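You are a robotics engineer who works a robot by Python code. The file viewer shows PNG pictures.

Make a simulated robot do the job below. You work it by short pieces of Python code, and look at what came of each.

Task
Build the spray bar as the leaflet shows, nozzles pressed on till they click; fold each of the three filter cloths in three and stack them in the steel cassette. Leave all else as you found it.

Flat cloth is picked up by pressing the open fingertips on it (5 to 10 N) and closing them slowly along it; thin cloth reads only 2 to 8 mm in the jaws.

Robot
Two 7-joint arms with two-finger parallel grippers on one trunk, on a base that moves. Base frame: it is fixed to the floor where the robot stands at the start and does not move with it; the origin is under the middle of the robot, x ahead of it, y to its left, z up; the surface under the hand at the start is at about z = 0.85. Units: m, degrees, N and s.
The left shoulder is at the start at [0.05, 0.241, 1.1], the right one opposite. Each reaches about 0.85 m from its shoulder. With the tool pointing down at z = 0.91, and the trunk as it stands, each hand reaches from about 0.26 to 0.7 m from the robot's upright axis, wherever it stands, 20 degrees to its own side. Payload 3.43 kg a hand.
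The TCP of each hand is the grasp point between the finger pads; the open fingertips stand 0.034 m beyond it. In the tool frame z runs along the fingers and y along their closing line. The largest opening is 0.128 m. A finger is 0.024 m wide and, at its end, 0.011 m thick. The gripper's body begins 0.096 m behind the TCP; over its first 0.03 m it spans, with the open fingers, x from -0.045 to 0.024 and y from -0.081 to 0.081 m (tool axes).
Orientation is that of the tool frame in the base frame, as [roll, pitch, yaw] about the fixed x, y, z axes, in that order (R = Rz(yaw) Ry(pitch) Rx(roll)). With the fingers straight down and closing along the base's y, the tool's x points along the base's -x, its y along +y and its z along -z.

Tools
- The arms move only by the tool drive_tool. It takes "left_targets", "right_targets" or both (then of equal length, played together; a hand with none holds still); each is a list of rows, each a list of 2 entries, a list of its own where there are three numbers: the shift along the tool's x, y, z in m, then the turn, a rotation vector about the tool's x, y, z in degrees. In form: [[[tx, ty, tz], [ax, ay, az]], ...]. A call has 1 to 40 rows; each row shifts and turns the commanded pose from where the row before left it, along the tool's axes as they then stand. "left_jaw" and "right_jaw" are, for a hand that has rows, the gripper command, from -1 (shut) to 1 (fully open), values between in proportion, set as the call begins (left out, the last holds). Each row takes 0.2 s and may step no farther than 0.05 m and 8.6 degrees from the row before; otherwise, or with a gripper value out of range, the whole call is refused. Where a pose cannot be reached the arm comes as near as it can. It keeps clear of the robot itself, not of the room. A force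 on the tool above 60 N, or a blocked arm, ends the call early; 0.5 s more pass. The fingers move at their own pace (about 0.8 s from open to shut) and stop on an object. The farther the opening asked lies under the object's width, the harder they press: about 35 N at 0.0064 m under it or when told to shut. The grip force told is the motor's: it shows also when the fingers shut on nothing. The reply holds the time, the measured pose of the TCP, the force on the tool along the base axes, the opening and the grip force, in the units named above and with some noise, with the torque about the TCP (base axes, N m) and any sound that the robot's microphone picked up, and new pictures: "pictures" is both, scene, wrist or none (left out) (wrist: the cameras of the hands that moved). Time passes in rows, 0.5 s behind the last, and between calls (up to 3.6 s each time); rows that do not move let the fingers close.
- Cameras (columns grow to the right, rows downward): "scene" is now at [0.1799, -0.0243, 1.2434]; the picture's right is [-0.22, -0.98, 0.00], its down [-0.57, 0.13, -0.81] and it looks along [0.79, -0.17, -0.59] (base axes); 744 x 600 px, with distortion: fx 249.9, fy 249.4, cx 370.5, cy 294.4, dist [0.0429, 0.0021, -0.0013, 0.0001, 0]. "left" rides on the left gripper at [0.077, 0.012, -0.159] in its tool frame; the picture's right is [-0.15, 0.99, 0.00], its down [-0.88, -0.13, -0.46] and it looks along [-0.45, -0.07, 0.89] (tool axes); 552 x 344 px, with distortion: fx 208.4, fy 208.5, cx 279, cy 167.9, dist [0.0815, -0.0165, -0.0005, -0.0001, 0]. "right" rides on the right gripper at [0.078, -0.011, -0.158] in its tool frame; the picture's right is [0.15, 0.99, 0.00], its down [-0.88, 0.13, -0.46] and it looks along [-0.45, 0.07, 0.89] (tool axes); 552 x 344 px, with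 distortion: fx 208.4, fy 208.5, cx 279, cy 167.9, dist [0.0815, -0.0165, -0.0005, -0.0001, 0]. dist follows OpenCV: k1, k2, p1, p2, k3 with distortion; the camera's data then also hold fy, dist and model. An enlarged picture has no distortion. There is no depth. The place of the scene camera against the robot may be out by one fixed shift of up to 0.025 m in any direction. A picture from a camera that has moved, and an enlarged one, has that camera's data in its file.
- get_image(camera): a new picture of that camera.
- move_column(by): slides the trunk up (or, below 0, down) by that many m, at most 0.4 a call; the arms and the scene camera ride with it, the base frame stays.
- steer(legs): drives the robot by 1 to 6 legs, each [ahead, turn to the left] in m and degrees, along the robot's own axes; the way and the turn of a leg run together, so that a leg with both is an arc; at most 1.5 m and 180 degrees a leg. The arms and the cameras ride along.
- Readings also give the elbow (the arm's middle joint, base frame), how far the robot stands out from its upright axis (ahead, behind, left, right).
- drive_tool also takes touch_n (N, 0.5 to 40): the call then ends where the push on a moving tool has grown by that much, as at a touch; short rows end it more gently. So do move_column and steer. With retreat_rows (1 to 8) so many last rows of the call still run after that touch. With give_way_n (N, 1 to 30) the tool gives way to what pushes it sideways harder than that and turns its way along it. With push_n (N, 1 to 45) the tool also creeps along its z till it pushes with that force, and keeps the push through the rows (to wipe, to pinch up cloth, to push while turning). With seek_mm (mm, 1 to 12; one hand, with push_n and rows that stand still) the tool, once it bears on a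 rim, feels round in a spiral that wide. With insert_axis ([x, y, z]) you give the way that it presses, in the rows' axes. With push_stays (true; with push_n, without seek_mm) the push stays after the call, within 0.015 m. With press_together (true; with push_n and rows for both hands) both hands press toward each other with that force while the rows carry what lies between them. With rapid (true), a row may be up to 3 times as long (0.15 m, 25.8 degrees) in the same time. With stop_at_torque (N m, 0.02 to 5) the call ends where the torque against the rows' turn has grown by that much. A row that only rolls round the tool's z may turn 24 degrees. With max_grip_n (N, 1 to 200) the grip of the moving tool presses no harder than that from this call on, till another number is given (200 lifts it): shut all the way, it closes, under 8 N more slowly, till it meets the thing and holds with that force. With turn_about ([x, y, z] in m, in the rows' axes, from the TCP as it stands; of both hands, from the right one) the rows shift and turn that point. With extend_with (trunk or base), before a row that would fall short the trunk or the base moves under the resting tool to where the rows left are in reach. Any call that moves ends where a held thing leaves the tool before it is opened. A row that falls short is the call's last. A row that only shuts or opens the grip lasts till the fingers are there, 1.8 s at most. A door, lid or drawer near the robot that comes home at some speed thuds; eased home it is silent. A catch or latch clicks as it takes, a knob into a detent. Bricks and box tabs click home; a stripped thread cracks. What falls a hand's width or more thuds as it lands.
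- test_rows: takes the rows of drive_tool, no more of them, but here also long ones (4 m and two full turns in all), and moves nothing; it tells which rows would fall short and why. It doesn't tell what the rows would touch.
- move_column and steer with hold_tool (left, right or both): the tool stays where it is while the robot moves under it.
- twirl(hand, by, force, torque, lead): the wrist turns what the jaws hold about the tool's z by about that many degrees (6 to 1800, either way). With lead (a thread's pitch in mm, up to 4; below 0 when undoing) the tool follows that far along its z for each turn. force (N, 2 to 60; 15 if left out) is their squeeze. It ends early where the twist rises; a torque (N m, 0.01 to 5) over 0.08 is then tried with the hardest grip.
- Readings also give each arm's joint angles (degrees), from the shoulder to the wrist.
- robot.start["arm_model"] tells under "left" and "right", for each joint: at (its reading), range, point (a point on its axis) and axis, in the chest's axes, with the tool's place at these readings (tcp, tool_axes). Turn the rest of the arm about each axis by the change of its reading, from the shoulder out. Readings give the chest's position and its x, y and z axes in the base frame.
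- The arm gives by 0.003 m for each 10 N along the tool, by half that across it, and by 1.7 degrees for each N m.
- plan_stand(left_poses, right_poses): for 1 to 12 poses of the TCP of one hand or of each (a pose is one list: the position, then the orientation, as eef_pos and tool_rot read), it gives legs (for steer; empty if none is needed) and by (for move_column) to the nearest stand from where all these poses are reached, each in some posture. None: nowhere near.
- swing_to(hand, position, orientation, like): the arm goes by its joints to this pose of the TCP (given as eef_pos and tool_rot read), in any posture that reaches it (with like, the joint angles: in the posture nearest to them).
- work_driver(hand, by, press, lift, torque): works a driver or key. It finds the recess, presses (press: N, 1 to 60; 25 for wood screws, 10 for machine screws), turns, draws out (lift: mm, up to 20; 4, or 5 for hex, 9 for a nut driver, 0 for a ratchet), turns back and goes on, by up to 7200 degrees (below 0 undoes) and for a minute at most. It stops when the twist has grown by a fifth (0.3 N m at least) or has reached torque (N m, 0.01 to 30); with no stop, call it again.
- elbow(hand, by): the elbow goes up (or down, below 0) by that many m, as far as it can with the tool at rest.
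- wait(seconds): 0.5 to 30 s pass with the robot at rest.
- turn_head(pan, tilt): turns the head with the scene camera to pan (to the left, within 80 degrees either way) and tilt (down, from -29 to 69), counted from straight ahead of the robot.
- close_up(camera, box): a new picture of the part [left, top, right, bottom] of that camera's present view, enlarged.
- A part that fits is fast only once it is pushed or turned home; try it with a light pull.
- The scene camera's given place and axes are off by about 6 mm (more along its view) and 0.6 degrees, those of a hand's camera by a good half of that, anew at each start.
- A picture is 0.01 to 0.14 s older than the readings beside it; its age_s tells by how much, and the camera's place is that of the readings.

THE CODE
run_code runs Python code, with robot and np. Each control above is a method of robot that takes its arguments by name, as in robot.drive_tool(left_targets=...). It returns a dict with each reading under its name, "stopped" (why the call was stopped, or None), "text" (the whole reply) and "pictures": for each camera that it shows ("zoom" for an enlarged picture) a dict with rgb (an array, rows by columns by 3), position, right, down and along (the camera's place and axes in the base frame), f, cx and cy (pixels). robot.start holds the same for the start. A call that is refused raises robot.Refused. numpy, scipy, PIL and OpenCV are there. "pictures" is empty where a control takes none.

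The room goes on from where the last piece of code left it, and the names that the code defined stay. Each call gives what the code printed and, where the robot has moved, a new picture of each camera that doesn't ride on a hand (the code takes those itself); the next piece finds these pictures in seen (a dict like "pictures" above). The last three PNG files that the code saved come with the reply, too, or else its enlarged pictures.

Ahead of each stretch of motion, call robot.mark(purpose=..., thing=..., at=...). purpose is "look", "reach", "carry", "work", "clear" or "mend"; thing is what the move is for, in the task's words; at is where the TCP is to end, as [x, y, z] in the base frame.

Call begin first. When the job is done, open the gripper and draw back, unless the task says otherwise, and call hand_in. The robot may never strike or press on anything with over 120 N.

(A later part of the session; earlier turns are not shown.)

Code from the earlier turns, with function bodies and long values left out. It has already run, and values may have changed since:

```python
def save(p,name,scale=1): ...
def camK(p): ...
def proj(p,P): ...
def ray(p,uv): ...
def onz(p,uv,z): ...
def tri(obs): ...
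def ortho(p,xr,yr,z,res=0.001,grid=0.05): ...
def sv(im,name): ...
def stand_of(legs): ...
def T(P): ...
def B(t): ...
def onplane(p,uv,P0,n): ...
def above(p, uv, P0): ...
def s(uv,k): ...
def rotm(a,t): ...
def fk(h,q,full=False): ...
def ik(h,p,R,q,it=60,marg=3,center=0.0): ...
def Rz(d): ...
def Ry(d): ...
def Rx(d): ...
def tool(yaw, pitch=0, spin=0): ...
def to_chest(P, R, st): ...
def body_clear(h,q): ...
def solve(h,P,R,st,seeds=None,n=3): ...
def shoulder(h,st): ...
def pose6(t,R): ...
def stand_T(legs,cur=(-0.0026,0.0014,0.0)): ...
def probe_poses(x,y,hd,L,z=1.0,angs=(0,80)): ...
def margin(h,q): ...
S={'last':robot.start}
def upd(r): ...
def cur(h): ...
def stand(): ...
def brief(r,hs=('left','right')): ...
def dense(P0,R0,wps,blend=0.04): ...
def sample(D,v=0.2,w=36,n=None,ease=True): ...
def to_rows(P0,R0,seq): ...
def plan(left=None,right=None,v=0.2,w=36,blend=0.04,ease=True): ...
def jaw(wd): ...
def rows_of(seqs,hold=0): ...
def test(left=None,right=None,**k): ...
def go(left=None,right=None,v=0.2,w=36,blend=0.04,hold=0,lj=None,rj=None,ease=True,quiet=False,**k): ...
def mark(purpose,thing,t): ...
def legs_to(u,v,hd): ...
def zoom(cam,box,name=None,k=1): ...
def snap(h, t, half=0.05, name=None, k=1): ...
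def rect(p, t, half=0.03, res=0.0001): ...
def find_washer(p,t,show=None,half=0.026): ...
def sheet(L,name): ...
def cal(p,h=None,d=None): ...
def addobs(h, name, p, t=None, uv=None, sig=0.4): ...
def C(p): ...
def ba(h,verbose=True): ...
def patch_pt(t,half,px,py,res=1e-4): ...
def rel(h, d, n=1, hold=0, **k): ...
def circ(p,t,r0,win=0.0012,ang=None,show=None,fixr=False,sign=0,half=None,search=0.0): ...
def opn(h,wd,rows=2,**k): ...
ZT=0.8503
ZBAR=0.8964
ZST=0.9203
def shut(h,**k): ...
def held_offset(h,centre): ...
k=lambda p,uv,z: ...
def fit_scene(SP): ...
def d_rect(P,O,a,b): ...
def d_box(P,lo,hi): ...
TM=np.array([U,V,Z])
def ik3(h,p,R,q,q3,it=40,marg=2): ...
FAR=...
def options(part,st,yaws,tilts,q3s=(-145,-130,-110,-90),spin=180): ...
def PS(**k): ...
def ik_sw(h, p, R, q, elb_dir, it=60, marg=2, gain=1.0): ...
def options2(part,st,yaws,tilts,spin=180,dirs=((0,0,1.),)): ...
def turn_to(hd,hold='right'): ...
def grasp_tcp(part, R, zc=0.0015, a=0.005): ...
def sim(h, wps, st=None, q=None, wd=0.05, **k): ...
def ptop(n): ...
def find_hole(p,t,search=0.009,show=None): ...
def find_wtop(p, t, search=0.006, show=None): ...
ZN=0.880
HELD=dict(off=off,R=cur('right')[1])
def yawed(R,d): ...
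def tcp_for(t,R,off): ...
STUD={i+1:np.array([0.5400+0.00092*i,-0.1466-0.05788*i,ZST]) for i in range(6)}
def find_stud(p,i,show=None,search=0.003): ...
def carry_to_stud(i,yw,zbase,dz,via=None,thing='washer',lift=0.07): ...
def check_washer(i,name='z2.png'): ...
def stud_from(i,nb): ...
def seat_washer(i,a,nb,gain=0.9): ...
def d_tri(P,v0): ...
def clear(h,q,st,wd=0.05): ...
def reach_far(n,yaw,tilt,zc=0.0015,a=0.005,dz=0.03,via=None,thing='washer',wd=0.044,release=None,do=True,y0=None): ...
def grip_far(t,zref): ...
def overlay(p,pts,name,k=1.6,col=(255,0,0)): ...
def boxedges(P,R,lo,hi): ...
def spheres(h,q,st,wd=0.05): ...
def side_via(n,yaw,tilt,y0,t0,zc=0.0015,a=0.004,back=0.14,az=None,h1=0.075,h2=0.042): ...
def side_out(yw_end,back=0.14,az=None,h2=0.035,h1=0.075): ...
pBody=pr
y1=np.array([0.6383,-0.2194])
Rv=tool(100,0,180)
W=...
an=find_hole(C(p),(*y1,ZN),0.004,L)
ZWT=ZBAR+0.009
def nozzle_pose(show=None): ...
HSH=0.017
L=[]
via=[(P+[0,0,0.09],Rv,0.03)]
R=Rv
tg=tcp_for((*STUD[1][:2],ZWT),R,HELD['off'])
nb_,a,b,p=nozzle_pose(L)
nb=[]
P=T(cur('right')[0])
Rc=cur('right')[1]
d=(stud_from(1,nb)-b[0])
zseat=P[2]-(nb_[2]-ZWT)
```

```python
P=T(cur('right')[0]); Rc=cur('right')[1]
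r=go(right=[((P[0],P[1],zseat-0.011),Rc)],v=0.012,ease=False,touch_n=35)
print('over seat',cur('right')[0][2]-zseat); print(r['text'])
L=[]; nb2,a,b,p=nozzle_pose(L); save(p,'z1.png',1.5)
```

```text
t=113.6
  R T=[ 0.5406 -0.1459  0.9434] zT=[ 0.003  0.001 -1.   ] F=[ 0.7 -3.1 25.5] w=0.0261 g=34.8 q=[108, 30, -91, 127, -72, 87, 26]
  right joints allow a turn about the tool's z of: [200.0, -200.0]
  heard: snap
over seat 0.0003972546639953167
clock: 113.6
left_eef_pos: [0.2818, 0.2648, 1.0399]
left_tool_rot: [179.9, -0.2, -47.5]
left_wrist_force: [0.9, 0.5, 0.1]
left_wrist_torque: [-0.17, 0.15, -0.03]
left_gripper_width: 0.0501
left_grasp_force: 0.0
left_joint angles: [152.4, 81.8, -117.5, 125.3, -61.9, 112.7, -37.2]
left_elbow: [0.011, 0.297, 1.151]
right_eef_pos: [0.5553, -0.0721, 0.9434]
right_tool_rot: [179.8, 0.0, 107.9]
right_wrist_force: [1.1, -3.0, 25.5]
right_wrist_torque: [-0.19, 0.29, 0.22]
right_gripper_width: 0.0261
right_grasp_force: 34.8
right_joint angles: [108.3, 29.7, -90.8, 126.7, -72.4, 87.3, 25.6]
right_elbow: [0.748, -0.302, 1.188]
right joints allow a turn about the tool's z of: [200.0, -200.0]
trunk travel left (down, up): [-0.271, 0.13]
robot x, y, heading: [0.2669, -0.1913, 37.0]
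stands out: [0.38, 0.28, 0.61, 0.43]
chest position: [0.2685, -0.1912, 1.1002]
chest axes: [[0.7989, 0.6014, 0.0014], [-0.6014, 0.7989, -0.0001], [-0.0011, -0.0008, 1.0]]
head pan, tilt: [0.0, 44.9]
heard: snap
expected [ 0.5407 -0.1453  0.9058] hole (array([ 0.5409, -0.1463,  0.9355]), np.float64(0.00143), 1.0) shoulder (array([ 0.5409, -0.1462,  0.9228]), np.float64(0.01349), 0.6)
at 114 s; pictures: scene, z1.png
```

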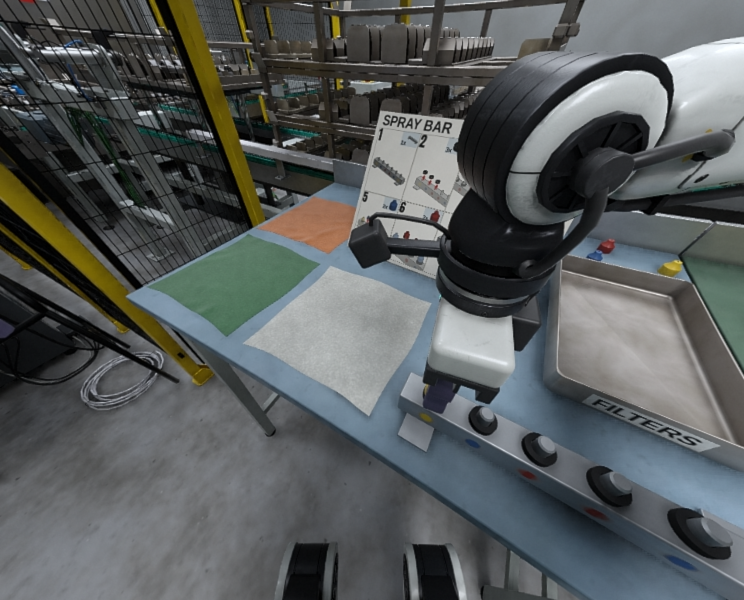

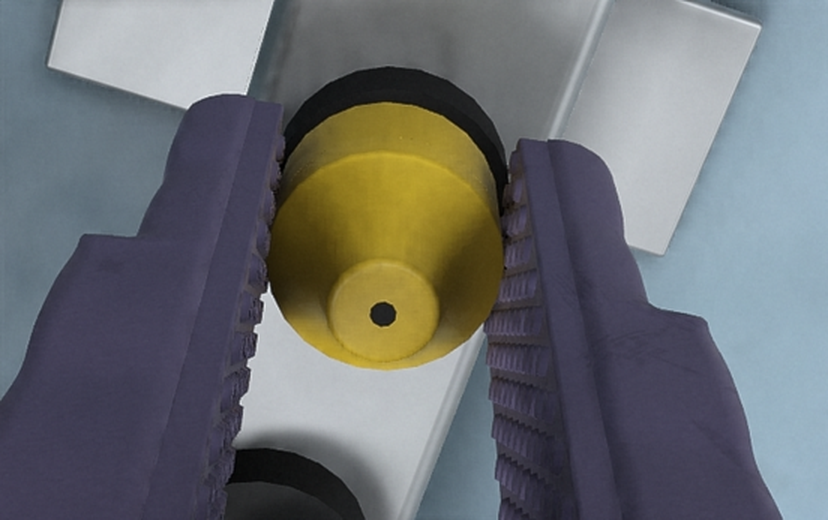

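```python
mark('work','light pull on the yellow nozzle',(P[0],P[1],zseat+0.002))
r=rel('right',(0,0,0.0135),n=3,hold=2)
print('over seat',cur('right')[0][2]-zseat)
L=[]; nb2,a,b,p=nozzle_pose(L); save(p,'z1.png',1.5)
pj=snap('right',STUD[2],0.025); c=find_stud(C(pj),2,L); print(c)
zoom('scene',[380,340,520,460],'z2.png')
```

```text
t=114.6
  R T=[ 0.5408 -0.1458  0.9438] zT=[-0.001 -0.004 -1.   ] F=[ 0.3  0.7 -7.5] w=0.0258 g=34.6 q=[108, 30, -91, 127, -72, 88, 26]
  right joints allow a turn about the tool's z of: [200.0, -200.0]
over seat 0.0007972546639952727
expected [ 0.5407 -0.1454  0.9062] hole (array([ 0.541 , -0.1465,  0.9359]), np.float64(0.00143), 1.0) shoulder (array([ 0.541 , -0.1465,  0.9232]), np.float64(0.01348), 0.54)
(array([ 0.5412, -0.2038,  0.9203]), np.float64(0.00619), 1.0)
at 115 s; pictures: scene, z1.png, z2.png
```

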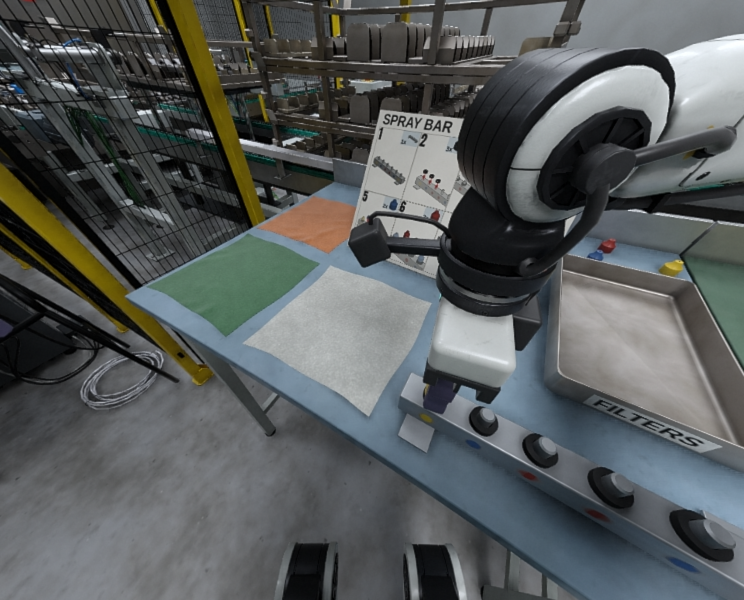

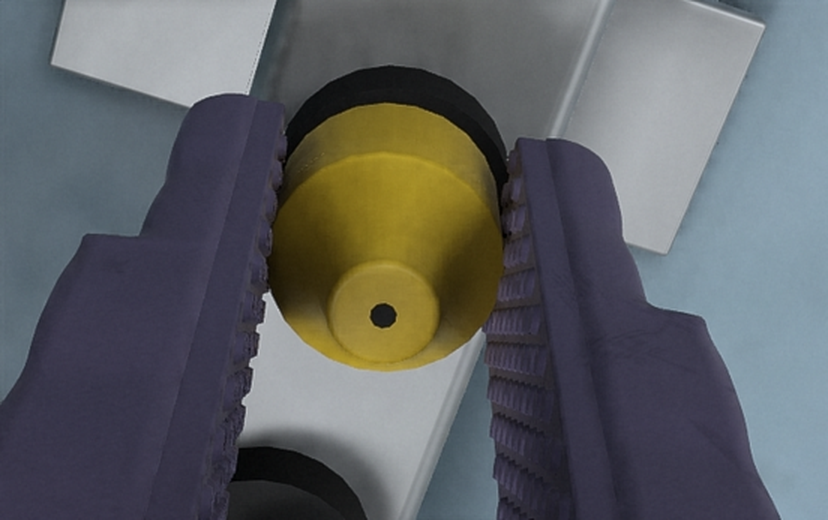

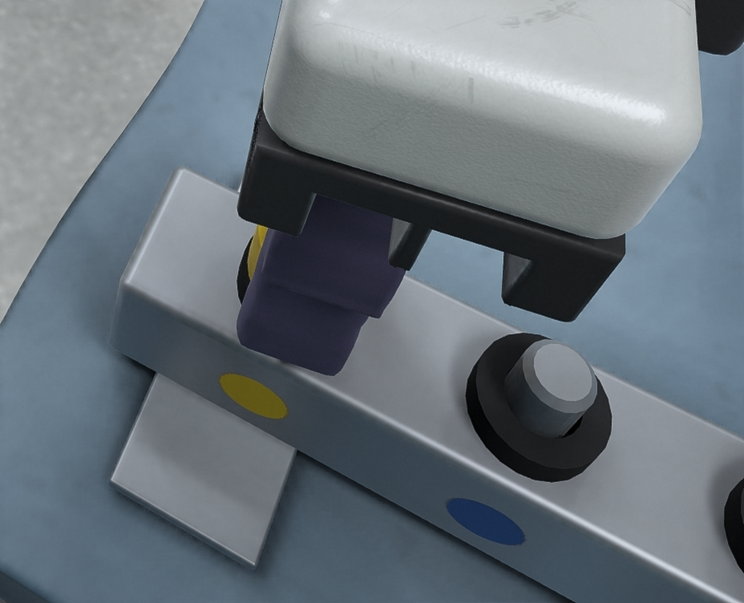

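```python
def reach_noz(n,yaw,tilt,y0,t0,release,via=None,dz=0.04,a=0.008,do=True,up=0.06):
    P=T(cur('right')[0]); Rc=cur('right')[1]; Rg=tool(yaw,tilt,180); g=grasp_tcp(FAR[n],Rg,0.004,a)
    via=via or [((0.80,-0.39,1.0),tool((y0+yaw)/2,(t0+tilt)/2,180),0.1),(g+[-0.02,0,dz+0.035],Rg,0.03)]
    W=[(P+[0.004,0,up],Rc,0.015)]+via+[(g+[0,0,dz],Rg)]
    rr=robot.test_rows(**rows_of(plan(right=W))); print(rr['text']); sim('right',W,wd=0.042)
    if 'every row' not in rr['text'] or not do: return None
    if release: mark('clear',release,P+[0,0,up]); opn('right',0.042,1)
    thing={'y':'yellow','b':'blue','r':'red'}[n[0]]+' nozzle'
    mark('reach',thing,g); r=go(right=W); HELD.update(R=Rg,yaw=yaw,zc=0.004,a=a,n=n,thing=thing)
    L=[]; p=snap('right',(*FAR[n],0.87),0.04,'z1.png',1.5); an=find_hole(C(p),(*FAR[n],ZN),0.005,L); print(an,FAR[n]); return an
an=reach_noz('yel',-3,25,100,0,'yellow nozzle on stud 1')
zoom('scene',[380,330,560,480],'z2.png');
```

```text
every row is in reach
rows 20 least room (0.044, 'cass', 'finger', [0.982, -0.457, 0.975], 0.0001) end q [98, 59, -95, 46, -97, 70, 21] err 0.0001
t=120.3
  R T=[ 1.0733 -0.4854  0.9332] zT=[ 0.422 -0.023 -0.906] F=[1.2 0.3 1. ] w=0.0417 g=0.0 q=[98, 59, -94, 46, -98, 71, 21]
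  right joints allow a turn about the tool's z of: [150.0, -190.0]
(array([ 1.0845, -0.4833,  0.88  ]), np.float64(0.00136), 1.0) (np.float64(1.0847450779374703), np.float64(-0.4843030402383845))
at 120 s; pictures: scene, z1.png, z2.png
```

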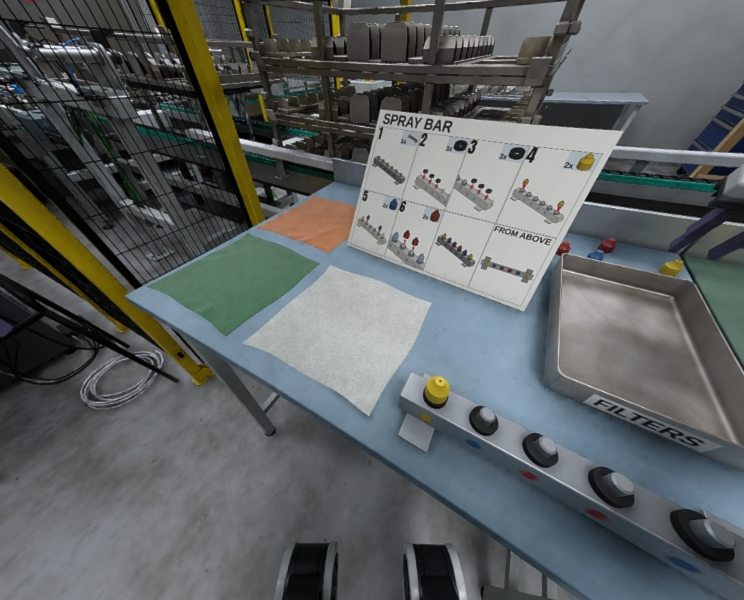

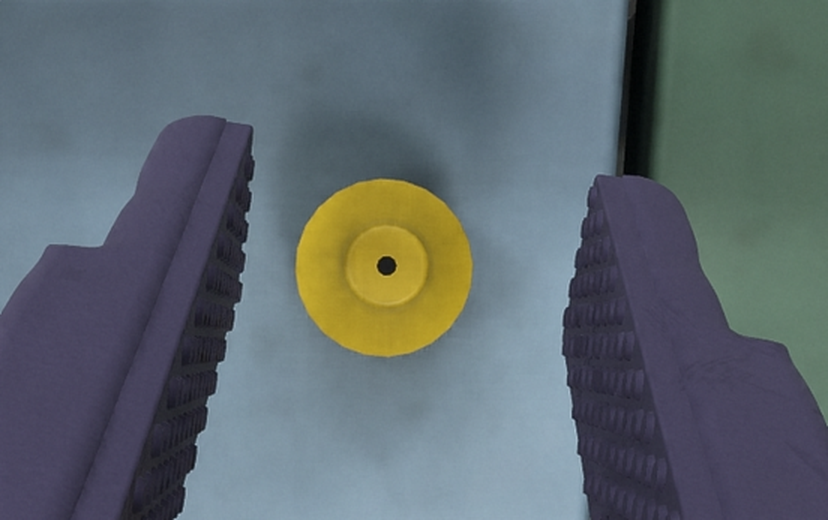

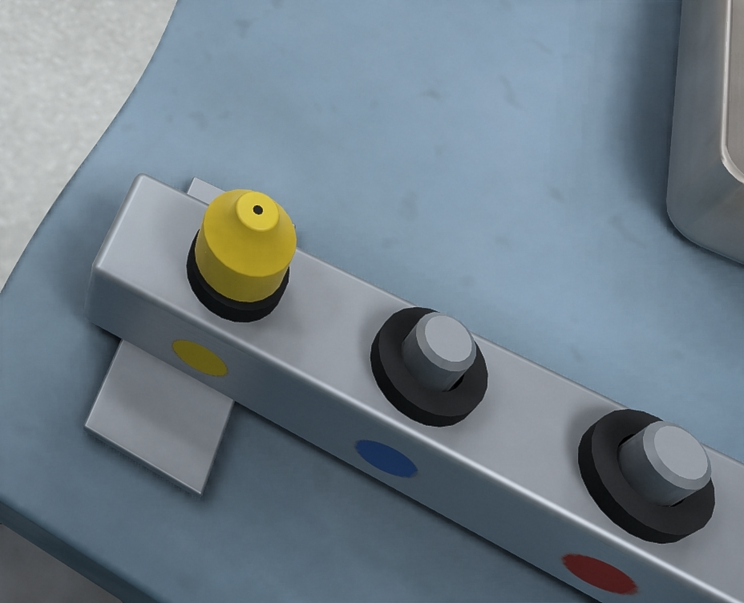

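```python
r=grip_far(an[0],ZN)
def check_nozzle(i):
    L=[]; nb_,a,b,p=nozzle_pose(L); save(p,'z1.png',1.5); nb=[]
    for j in (i-1,i+1):
        if 1<=j<=6:
            if j in DONE:
                t=STUD[j]+[0,0,ZWT+ZN-ZT-ZST]; pj=snap('right',t,0.025); c=find_hole(C(pj),t,0.003,L); c=(np.array([c[0][0],c[0][1],ZST]),)+c[1:]
            else:
                pj=snap('right',STUD[j],0.025); c=find_stud(C(pj),j,L)
            print('  stud',j,c,(c[0]-STUD[j]).round(4)); nb.append((j,c,pj))
    sheet(L,'z2.png'); return nb_,a,b,nb
DONE={1}
P=T(cur('right')[0]); R0=HELD['R']
via=[(P+[-0.005,0,0.075],R0,0.03),((0.80,-0.44,1.0),yawed(R0,75),0.1)]
r=carry_to_stud(6,145,ZWT,0.027,via=via,thing='yellow nozzle')
nb_,a,b,nb=check_nozzle(6)
```

```text
t=121.7
  R T=[ 1.0736 -0.4821  0.8903] zT=[ 0.424 -0.023 -0.906] F=[ 1.  -0.1  0.3] w=0.0417 g=0.1 q=[92, 59, -94, 48, -97, 66, 23]
  right joints allow a turn about the tool's z of: [150.0, -190.0]
t=122.6
  R T=[ 1.0738 -0.4827  0.8902] zT=[ 0.424 -0.023 -0.906] F=[ 1.2  0.3 -0.2] w=0.0258 g=34.4 q=[92, 59, -94, 47, -97, 66, 22]
  right joints allow a turn about the tool's z of: [150.0, -190.0]
every row is in reach
rows 25 least room (0.047, 'cass', 'finger', [0.977, -0.468, 0.977], 0.0) end q [113, 113, -86, 137, -50, 111, -79] err 0.0
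t=128.0
  R T=[ 0.5522 -0.4425  0.9725] zT=[-0.349  0.239 -0.906] F=[ 0.1 -0.5  0.4] w=0.0258 g=34.9 q=[102, 113, -78, 137, -50, 108, -82]
  right joints allow a turn about the tool's z of: [290.0, -90.0]
expected [ 0.5434 -0.4366  0.9326] hole (array([ 0.5436, -0.4363,  0.9623]), np.float64(0.00138), 1.0) shoulder (array([ 0.5436, -0.4364,  0.9496]), np.float64(0.01348), 0.83)
  stud 5 (array([ 0.5424, -0.3781,  0.9203]), np.float64(0.00618), 1.0) [-0.0004  0.0002  0.    ]
at 128 s; pictures: scene, z1.png, z2.png
```

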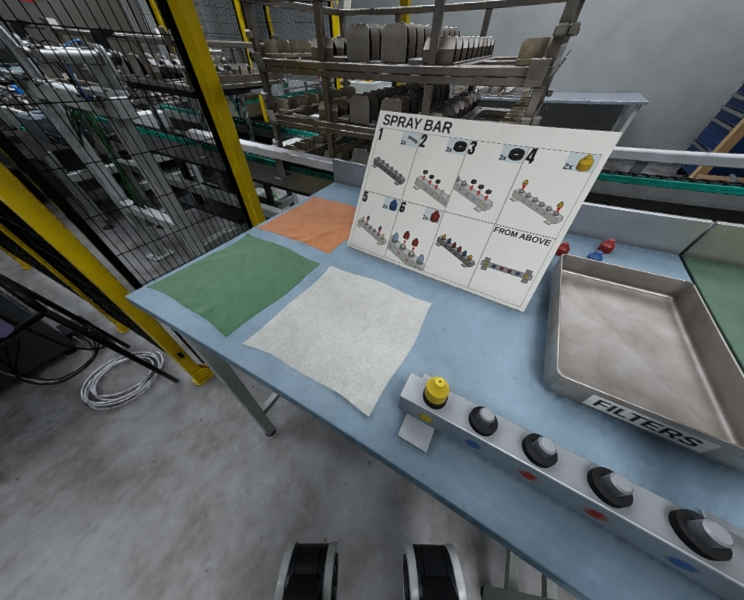

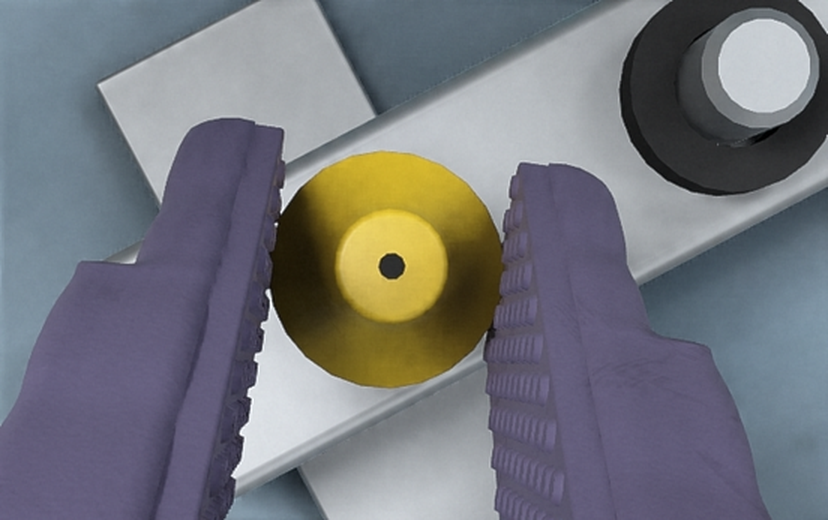

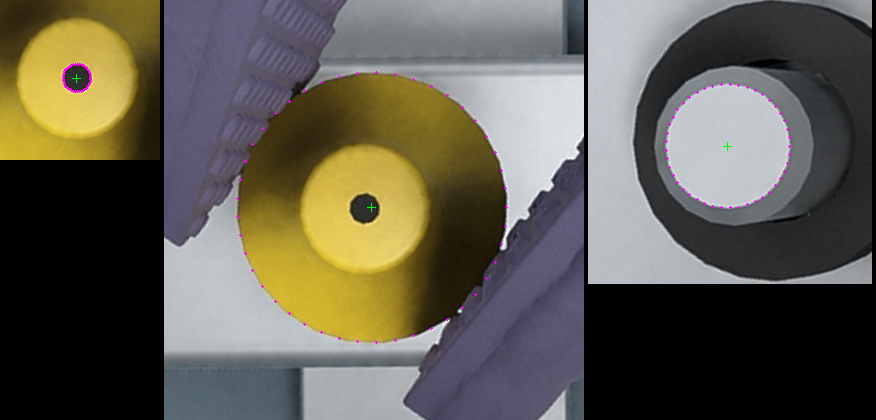

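```python
def comp(F):
    zt=TM@cur('right')[1][:,2]; f=np.array([0,0,-F]); al=zt*(f@zt)
    return al*0.00030+(f-al)*0.00015+f*0.00013
def press(i,nb_,b,nb,F=26):
    P=T(cur('right')[0]); Rc=cur('right')[1]; d=(stud_from(i,nb)-b[0])*[1,1,0]; zs=P[2]-(nb_[2]-ZWT)
    seat=np.array([P[0]+d[0],P[1]+d[1],zs]); ov=comp(F); print('shift',d[:2],'seat',seat,'over',ov)
    mark('work','press %s onto stud %d'%(HELD['thing'],i),seat)
    P0,R0=cur('right'); seq=[(B(x),Rc) for x in [P+d-[0,0,0.004],seat+[0,0,0.0185],seat+[0,0,0.0145],seat+[0,0,0.0115]]+[seat+[0,0,0.009]+(ov-[0,0,0.009])*f for f in np.linspace(0,1,8)]]
    r=upd(robot.drive_tool(right_targets=to_rows(P0,R0,seq),touch_n=40)); brief(r,['right'])
    print('over seat',T(cur('right')[0])-seat); HELD['ov']=ov; HELD['seat']=seat; return r
def pull():
    mark('work','light pull on the '+HELD['thing'],HELD['seat']+[0,0,0.002])
    r=rel('right',-HELD['ov']-comp(5.5),n=3,hold=2); print('over seat',T(cur('right')[0])-HELD['seat'])
    L=[]; nb2,a,b,p=nozzle_pose(L); save(p,'z1.png',1.5); return r
r=press(6,nb_,b,nb)
if 'snap' in r['text'] and not r['stopped']: r=pull()
```

```text
shift [-0.0007  0.0003] seat [ 0.5515 -0.4422  0.9453] over [-0.0012  0.0008 -0.0105]
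t=130.8
  R T=[ 0.5514 -0.4423  0.945 ] zT=[-0.353  0.244 -0.903] F=[ 1.5 -3.9 31.9] w=0.0258 g=35.1 q=[100, 116, -83, 138, -55, 104, -86]
  right joints allow a turn about the tool's z of: [300.0, -90.0]
  heard: snap
over seat [-0.0001 -0.0001 -0.0003]
t=131.9
  R T=[ 0.5512 -0.4422  0.9455] zT=[-0.349  0.239 -0.906] F=[-0.4  3.4 -5. ] w=0.0258 g=35.2 q=[100, 116, -82, 139, -54, 104, -86]
  right joints allow a turn about the tool's z of: [300.0, -90.0]
over seat [-0.0003 -0.      0.0002]
expected [ 0.5424 -0.4363  0.9056] hole (array([ 0.5425, -0.4361,  0.9353]), np.float64(0.0014), 1.0) shoulder (array([ 0.5427, -0.4361,  0.9226]), np.float64(0.01359), 0.58)
at 132 s; pictures: scene, z1.png
```

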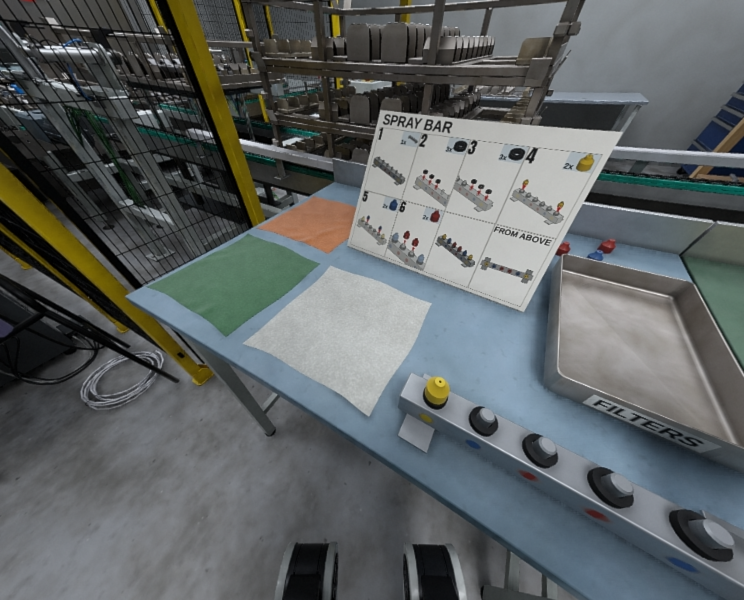

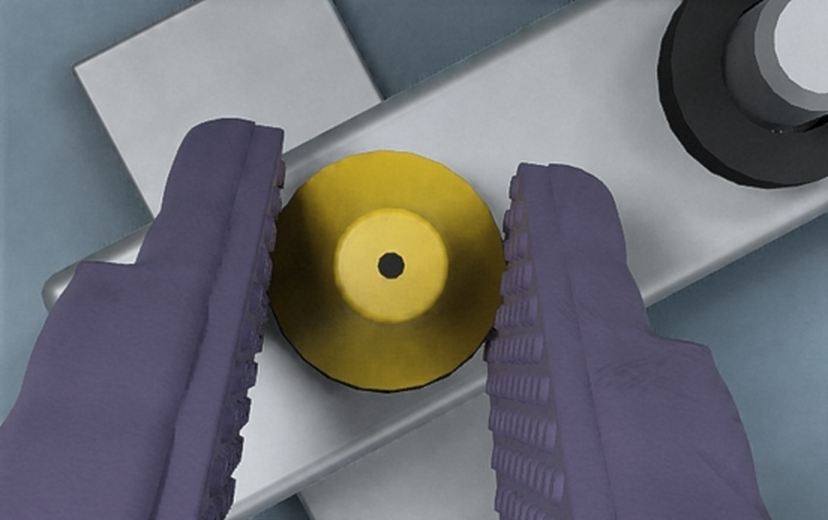

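```python
DONE.add(6)
an=reach_noz('blue1',14,25,145,25,'yellow nozzle on stud 6',via=[((0.80,-0.42,1.0),tool(80,25,180),0.1),((1.02,-0.37,0.97),tool(14,25,180),0.03)])
```

```text
every row is in reach
rows 23 least room (0.045, 'cass', 'finger', [1.001, -0.374, 0.972], 0.0001) end q [90, 55, -82, 60, -103, 74, 20] err 0.0
t=138.1
  R T=[ 1.0468 -0.3547  0.9326] zT=[ 0.409  0.105 -0.906] F=[0.1 0.2 0.3] w=0.0417 g=0.1 q=[90, 55, -80, 59, -103, 75, 20]
  right joints allow a turn about the tool's z of: [150.0, -190.0]
(array([ 1.0573, -0.3524,  0.88  ]), np.float64(0.00138), 1.0) (np.float64(1.0566213010538266), np.float64(-0.35239455053820656))
at 138 s; pictures: scene, z1.png
```

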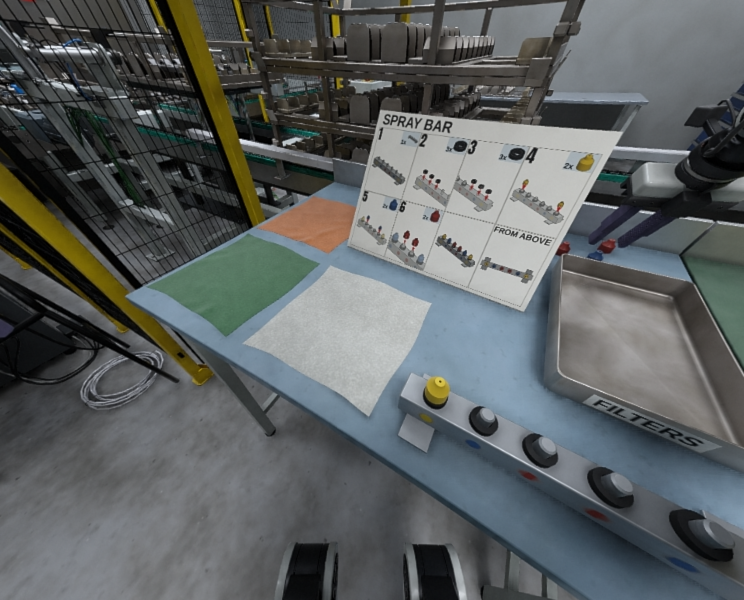

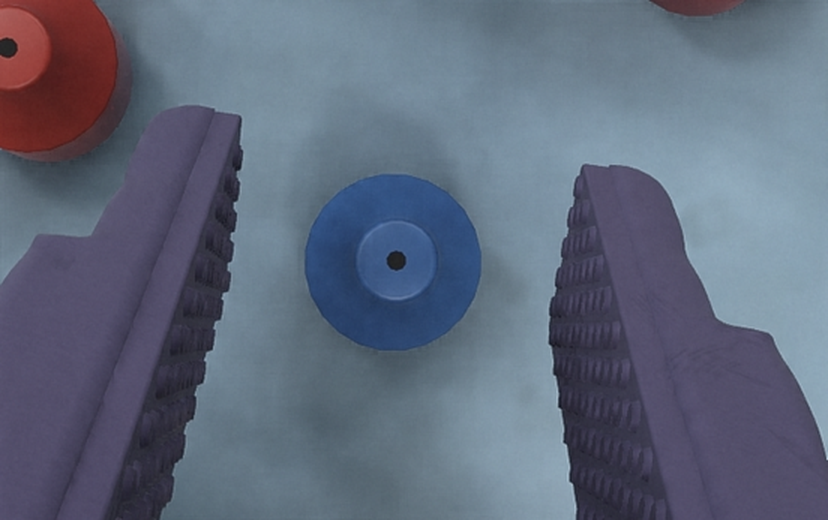

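```python
print('elbow',T(S['last']['right_elbow']))
r=grip_far(an[0],ZN)
P=T(cur('right')[0]); R0=HELD['R']
via=[(P+[-0.005,-0.003,0.075],R0,0.03),((0.80,-0.40,1.005),yawed(R0,76),0.1)]
r=carry_to_stud(5,166,ZWT,0.027,via=via,thing='blue nozzle')
nb_,a,b,nb=check_nozzle(5)
```

```text
elbow [ 0.6917 -0.5264  1.104 ]
t=139.3
  R T=[ 1.0466 -0.3545  0.8909] zT=[ 0.411  0.106 -0.906] F=[ 1.7 -0.  -0.1] w=0.0417 g=0.1 q=[86, 55, -81, 60, -104, 70, 21]
  right joints allow a turn about the tool's z of: [150.0, -190.0]
t=140.3
  R T=[ 1.0467 -0.3546  0.8907] zT=[ 0.411  0.106 -0.906] F=[ 1.6 -0.2 -0.3] w=0.0255 g=35.0 q=[86, 55, -81, 60, -104, 70, 21]
  right joints allow a turn about the tool's z of: [150.0, -190.0]
every row is in reach
rows 25 least room (0.045, 'cass', 'finger', [1.003, -0.364, 0.972], 0.0) end q [93, 93, -72, 137, -49, 103, -84] err 0.0
t=145.9
  R T=[ 0.5533 -0.382   0.9734] zT=[-0.408  0.099 -0.908] F=[0.8 0.1 1.1] w=0.0255 g=35.3 q=[86, 93, -64, 137, -48, 103, -85]
  right joints allow a turn about the tool's z of: [250.0, -80.0]
expected [ 0.543  -0.3795  0.9329] hole (array([ 0.5441, -0.3797,  0.9626]), np.float64(0.00139), 1.0) shoulder (array([ 0.5442, -0.3797,  0.9499]), np.float64(0.01346), 0.84)
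  stud 4 (array([ 0.5423, -0.3201,  0.9203]), np.float64(0.00619), 1.0) [0.0001 0.0003 0.    ]
  stud 6 (array([ 0.5428, -0.4371,  0.9203]), np.float64(0.0014), 1.0) [-0.0006 -0.0008  0.    ]
at 146 s; pictures: scene, z1.png, z2.png
```

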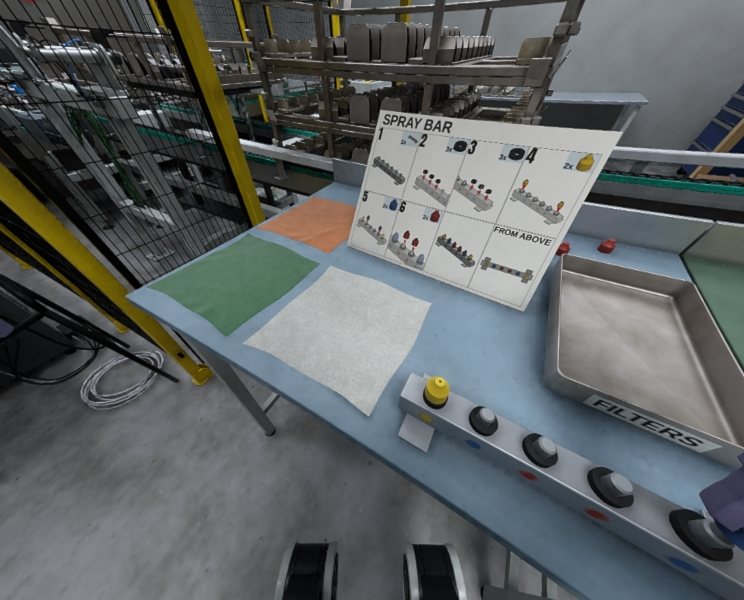

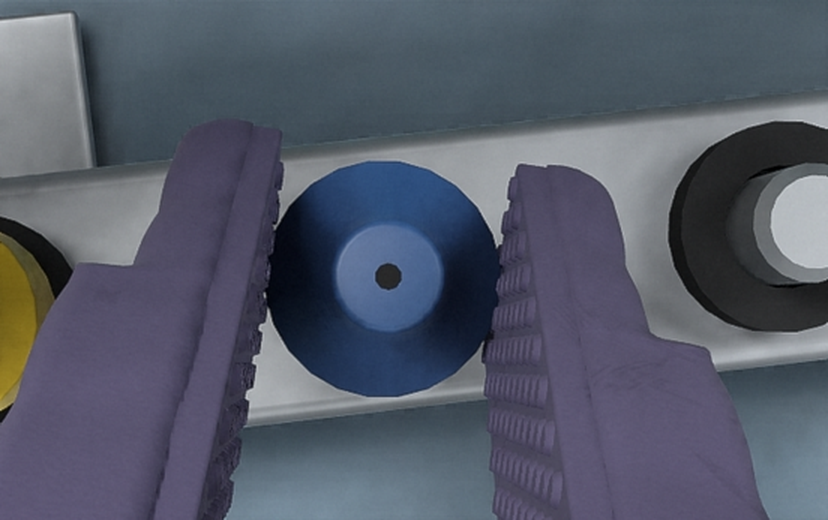

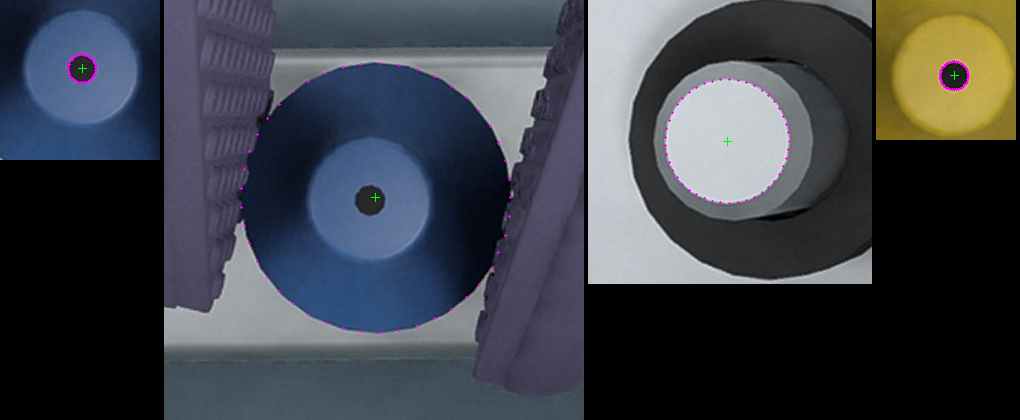

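```python
r=press(5,nb_,b,nb,F=24)
if 'snap' in r['text'] and not r['stopped']: r=pull()
print('elbow',T(S['last']['right_elbow']))
```

```text
shift [-0.0017  0.0011] seat [ 0.5516 -0.3809  0.9459] over [-0.0013  0.0003 -0.0097]
t=148.7
  R T=[ 0.5516 -0.3807  0.9468] zT=[-0.411  0.105 -0.906] F=[ 4.9 -3.8 35.8] w=0.0258 g=34.4 q=[82, 95, -67, 138, -53, 99, -88]
  right joints allow a turn about the tool's z of: [260.0, -80.0]
  heard: snap
over seat [-0.0001  0.0002  0.0009]
t=149.7
  R T=[ 0.5514 -0.3806  0.9472] zT=[-0.407  0.1   -0.908] F=[ 1.1 -0.2 -1.2] w=0.0255 g=34.8 q=[82, 94, -67, 139, -53, 99, -87]
  right joints allow a turn about the tool's z of: [260.0, -80.0]
over seat [-0.0002  0.0003  0.0013]
expected [ 0.5411 -0.3781  0.9067] hole (array([ 0.5421, -0.378 ,  0.9364]), np.float64(0.0014), 1.0) shoulder (array([ 0.542 , -0.378 ,  0.9237]), np.float64(0.01332), 0.43)
elbow [ 0.5503 -0.6839  1.108 ]
at 150 s; pictures: scene, z1.png
```

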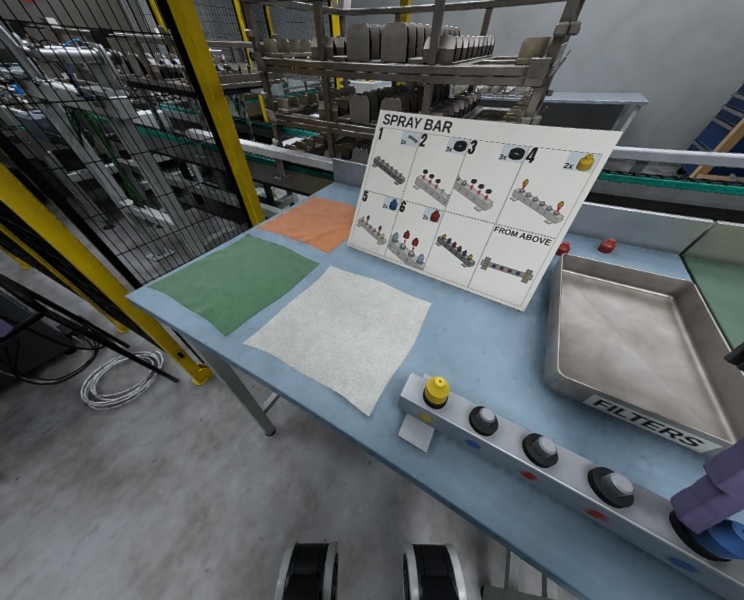

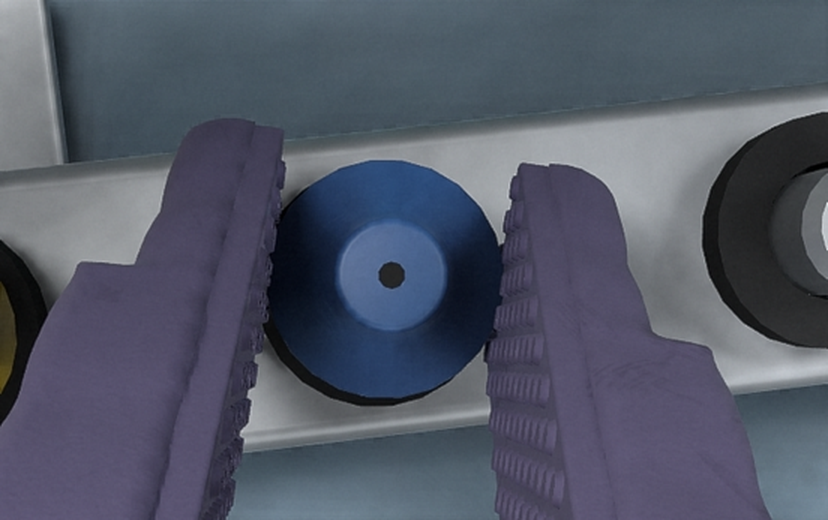

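```python
r=rel('right',-comp(4),n=1,hold=2); print('over seat',T(cur('right')[0])-HELD['seat'])
DONE.add(5)
pB2=robot.get_image(camera='right')['pictures']['right']; pB2['hand']='right'; save(pB2,'z1.png',2); save(pBody,'z2.png',2)
```

```text
t=150.4
  R T=[ 0.5514 -0.3806  0.9473] zT=[-0.406  0.1   -0.909] F=[ 1.2 -0.2 -5.2] w=0.0255 g=35.6 q=[82, 94, -67, 139, -53, 99, -87]
  right joints allow a turn about the tool's z of: [260.0, -80.0]
over seat [-0.0002  0.0003  0.0014]
at 150 s; pictures: scene, z1.png, z2.png
```

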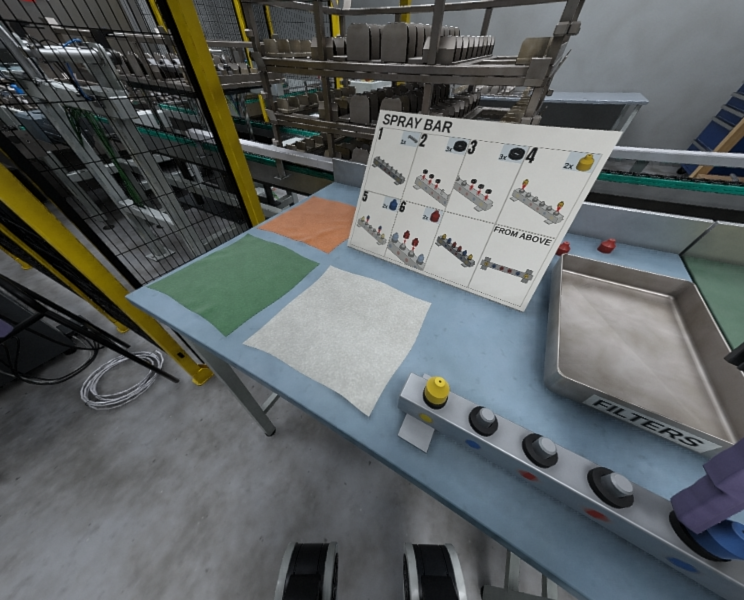

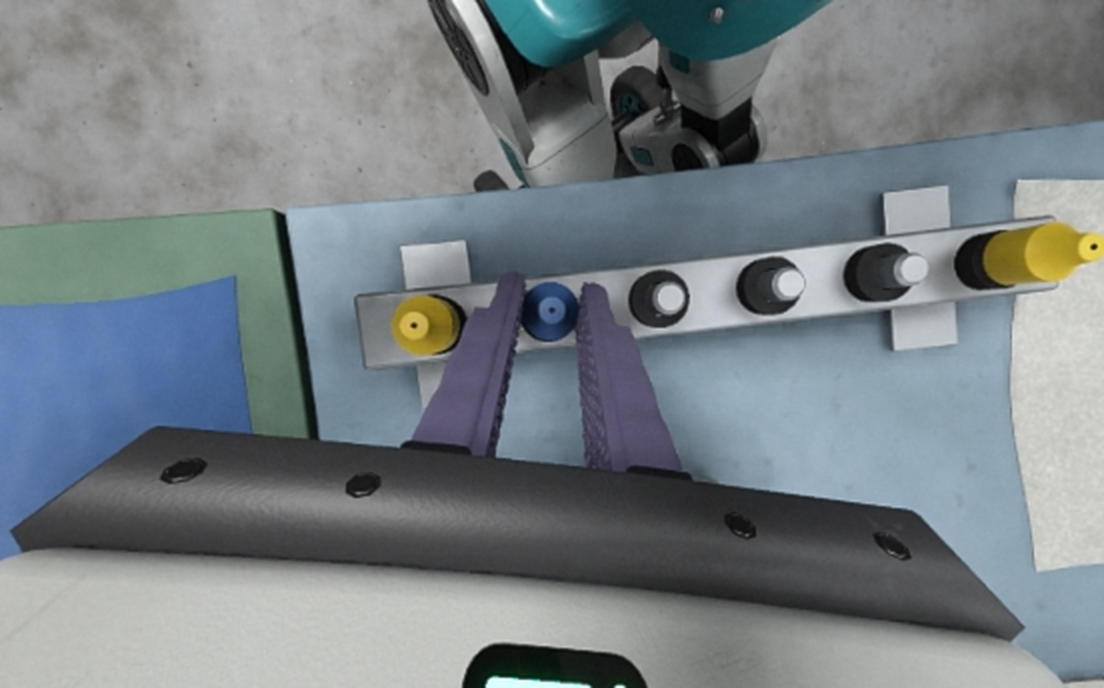

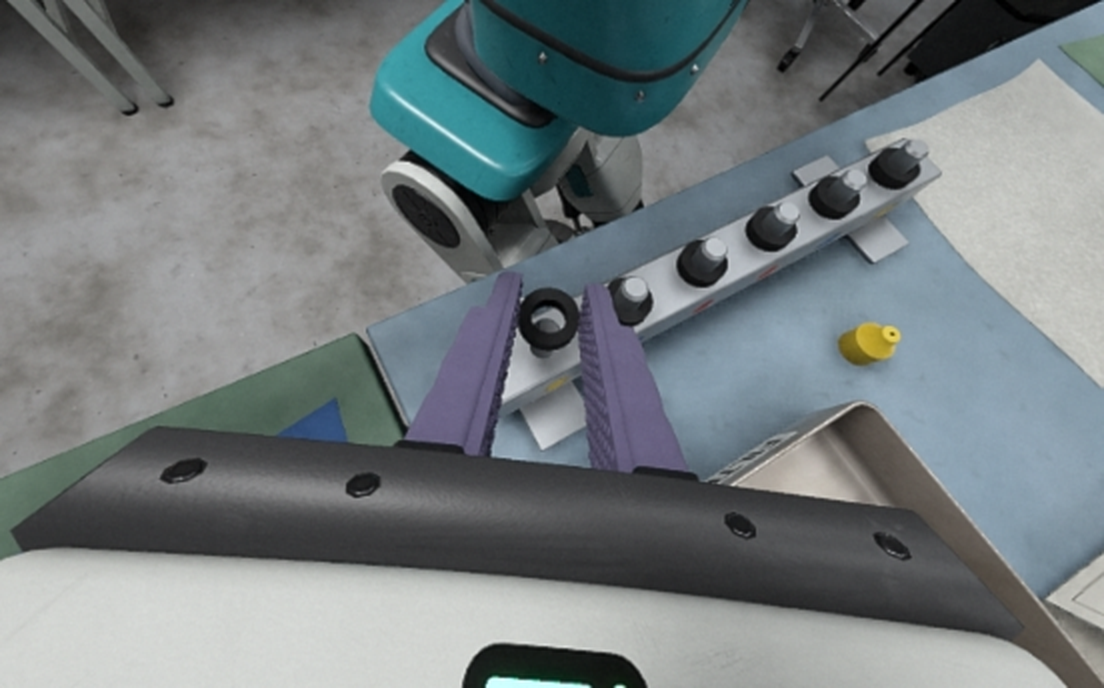

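```python
st=stand()
def relb(P): return Rz(-st[2])@(T(P)-[st[0],st[1],0])
for n,a_,b_ in [('pelvis corner low',(541,65),(503,199)),('pelvis corner top',(553,14),(484,168)),('chest screw',(717,15),(640,97)),('chest tip',(705,59),(622,134)),('hip disc',(462,48),(428,215)),('knee',(528,186),(470,280))]:
    X_,e_=tri([(C(pB2),s(a_,2)),(C(pBody),s(b_,2))]); print(n,relb(X_),np.round(e_,3))
XR=ba('right',False); FAR['blue2']=tuple(XR['blue2'][:2]); print(FAR['blue2'])
q_far=np.array([86,55,-81,40,-60,50,-60.])
for hd in (46,52,58,64):
    st2=(0.2414,-0.225,hd,1.102); out=[]
    for t in (42,46,50,54):
        for yw in (62,66,70,74,78):
            R=tool(yw,t,180); res=[]
            for dz in (0,0.03):
                p,Rr=to_chest(B(grasp_tcp(FAR['blue2'],R,0.004,0.004)+[0,0,dz]),R,st2)
                if np.linalg.norm(p-0.236*Rr[:,2]-[0.05,-0.2411,0])>0.604: res.append((-1,)); continue
                q,e=ik_sw('right',p,Rr,q_far+[0,hd-46,0,0,0,0,0],Rz(-hd)@np.array([0,-1,0.]),it=25); res.append(clear('right',q,st2,0.042) if e<1e-3 else (-1,))
            out.append((min(res),t,yw,q.round().astype(int).tolist()))
    out.sort(key=lambda o:-o[0][0]); print(hd)
    for t in (42,46,50,54):
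        for x in [x for x in out if x[1]==t and x[0][0]>0][:1]: print('    ',x)
```

```text
pelvis corner low [ 0.0121 -0.1562  0.7364] [0. 0.]
pelvis corner top [-0.0446 -0.1052  0.6935] [0.007 0.007]
chest screw [ 0.1164 -0.1267  0.899 ] [0. 0.]
chest tip [ 0.1103 -0.103   0.8401] [0.004 0.004]
hip disc [-0.0742 -0.1907  0.6727] [0.002 0.002]
knee [ 0.0511 -0.2308  0.6952] [0.029 0.029]
(np.float64(1.1182157698862545), np.float64(-0.07123609812801936))
46
     ((0.011, 'leaflet', 'fore'), 50, 66, [84, 52, -86, 33, -53, 51, -54])
     ((0.011, 'gusset', 'body'), 54, 66, [82, 55, -84, 37, -49, 47, -57])
52
     ((0.005, 'leaflet', 'fore'), 46, 70, [86, 59, -87, 31, -54, 58, -57])
     ((0.019, 'leaflet', 'fore'), 50, 70, [83, 62, -84, 36, -50, 55, -59])
     ((0.019, 'gusset', 'body'), 54, 70, [79, 65, -81, 39, -46, 51, -63])
58
     ((0.009, 'leaflet', 'fore'), 46, 70, [83, 72, -84, 41, -55, 57, -55])
     ((0.022, 'leaflet', 'fore'), 50, 70, [77, 75, -79, 44, -51, 53, -57])
     ((0.019, 'gusset', 'body'), 54, 70, [70, 76, -72, 47, -47, 50, -61])
64
     ((0.011, 'leaflet', 'fore'), 46, 74, [78, 80, -79, 40, -52, 61, -62])
     ((0.022, 'leaflet', 'fore'), 50, 70, [57, 85, -59, 49, -50, 53, -58])
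     ((0.019, 'gusset', 'body'), 54, 70, [44, 87, -51, 51, -41, 49, -63])
at 150 s; pictures: none, as the robot has not moved
```

```python
P=T(cur('right')[0]); Rc=cur('right')[1]
mark('clear','blue nozzle on stud 5',(0.66,-0.52,1.0)); opn('right',0.042,1)
W=[(P+[0.004,0,0.06],Rc,0.02),((0.68,-0.55,1.005),tool(105,35,180))]
sim('right',W); rr=test(right=W)
r=go(right=W)
mark('reach','blue nozzle behind the leaflet (turn the base)',(0.775,-0.335,1.005))
r=turn_to(54,hold=None)
```

```text
rows 12 least room (0.078, 'cass', 'finger', [0.638, -0.492, 1.006], 0.0) end q [84, 119, -69, 100, -48, 104, -84] err 0.0002
every row is in reach
t=154.5
  R T=[ 0.6806 -0.5506  1.0066] zT=[-0.15   0.554 -0.819] F=[0.9 1.  0.8] w=0.0417 g=0.1 q=[80, 119, -67, 99, -47, 103, -85]
  right joints allow a turn about the tool's z of: [300.0, -90.0]
t=156.2
  R T=[ 0.7768 -0.3335  1.0066] zT=[-0.372  0.437 -0.819] F=[0.9 0.8 0.3] w=0.0417 g=0.0 q=[80, 119, -67, 99, -47, 103, -85]
  stand [ 0.2415 -0.225  54.4     1.0997] took 1.7 [0.35, 0.28, 0.61, 0.68]
at 156 s; pictures: scene
```

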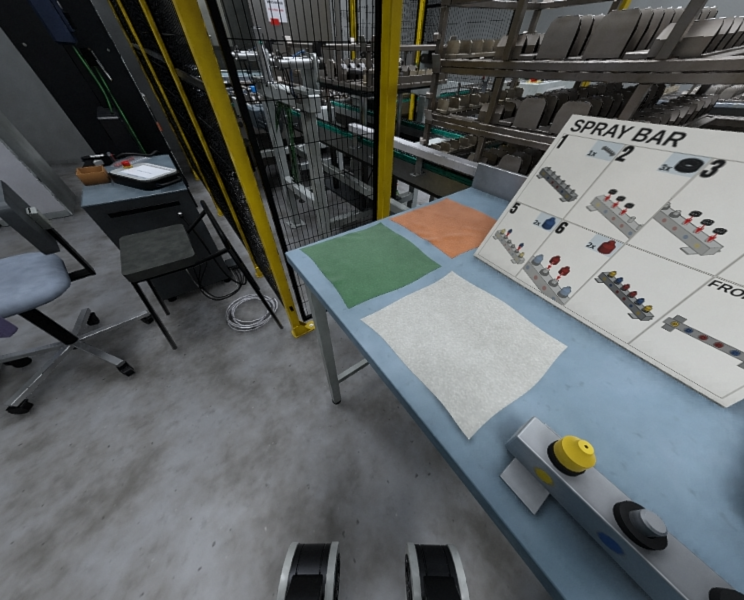

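```python
Rg=tool(70,52,180); g=grasp_tcp(FAR['blue2'],Rg,0.004,0.003); print(g)
def simfull(h,wps,q=None,wd=0.042,**k):
    st=stand(); q=np.array(q if q is not None else S['last'][h+'_joint angles'],float)
    for P,R in plan(**{h:wps},**k)[h]:
        p,Rr=to_chest(P,R,st); q,e=ik(h,p,Rr,q,marg=1); print(T(P).round(3),clear(h,q,st,wd),q.round().astype(int).tolist(),round(e,4))
W=[((0.93,-0.36,0.99),tool(95,45,180),0.08),((1.085,-0.28,0.955),Rg,0.06),(g+[0,-0.05,0.035],Rg,0.03),(g+[-0.004,-0.012,0.018],Rg,0.005),(g,Rg)]
simfull('right',W); rr=test(right=W)
```

```text
[ 1.1109 -0.0912  0.8847]
[ 0.792 -0.336  1.005] (0.077, 'cass', 'finger') [80, 119, -68, 96, -47, 102, -85] 0.0
[ 0.822 -0.341  1.002] (0.07, 'leaflet', 'finger') [80, 118, -70, 91, -47, 99, -84] 0.0
[ 0.852 -0.346  0.998] (0.067, 'leaflet', 'finger') [80, 116, -71, 85, -46, 96, -83] 0.0
[ 0.881 -0.35   0.995] (0.068, 'cass', 'finger') [80, 115, -73, 79, -45, 93, -82] 0.0
[ 0.911 -0.35   0.991] (0.065, 'cass', 'finger') [80, 113, -74, 75, -45, 90, -80] 0.0
[ 0.943 -0.345  0.986] (0.06, 'cass', 'finger') [80, 111, -76, 70, -44, 86, -78] 0.0
[ 0.98  -0.333  0.978] (0.053, 'cass', 'finger') [80, 106, -77, 65, -44, 81, -76] 0.0
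[ 1.015 -0.316  0.971] (0.047, 'cass', 'finger') [80, 102, -78, 61, -43, 75, -73] 0.0
[ 1.049 -0.297  0.963] (0.055, 'cass', 'finger') [80, 98, -80, 56, -42, 70, -71] 0.0
[ 1.076 -0.27   0.954] (0.059, 'wall', 'finger') [79, 94, -81, 55, -42, 62, -67] 0.0
[ 1.093 -0.236  0.944] (0.042, 'wall', 'finger') [79, 88, -81, 51, -43, 61, -66] 0.0002
[ 1.1   -0.198  0.934] (0.035, 'wall', 'finger') [79, 83, -81, 49, -44, 58, -65] 0.0001
[ 1.107 -0.16   0.924] (0.028, 'wall', 'finger') [79, 78, -82, 46, -45, 56, -63] 0.0001
[ 1.109 -0.123  0.912] (0.026, 'wall', 'finger') [79, 73, -82, 44, -46, 53, -62] 0.0001
[ 1.108 -0.099  0.896] (0.022, 'gusset', 'body') [77, 70, -82, 42, -45, 50, -62] 0.0001
[ 1.111 -0.091  0.885] (0.021, 'gusset', 'body') [76, 67, -82, 40, -44, 50, -64] 0.0001
every row is in reach
at 156 s; pictures: scene
```

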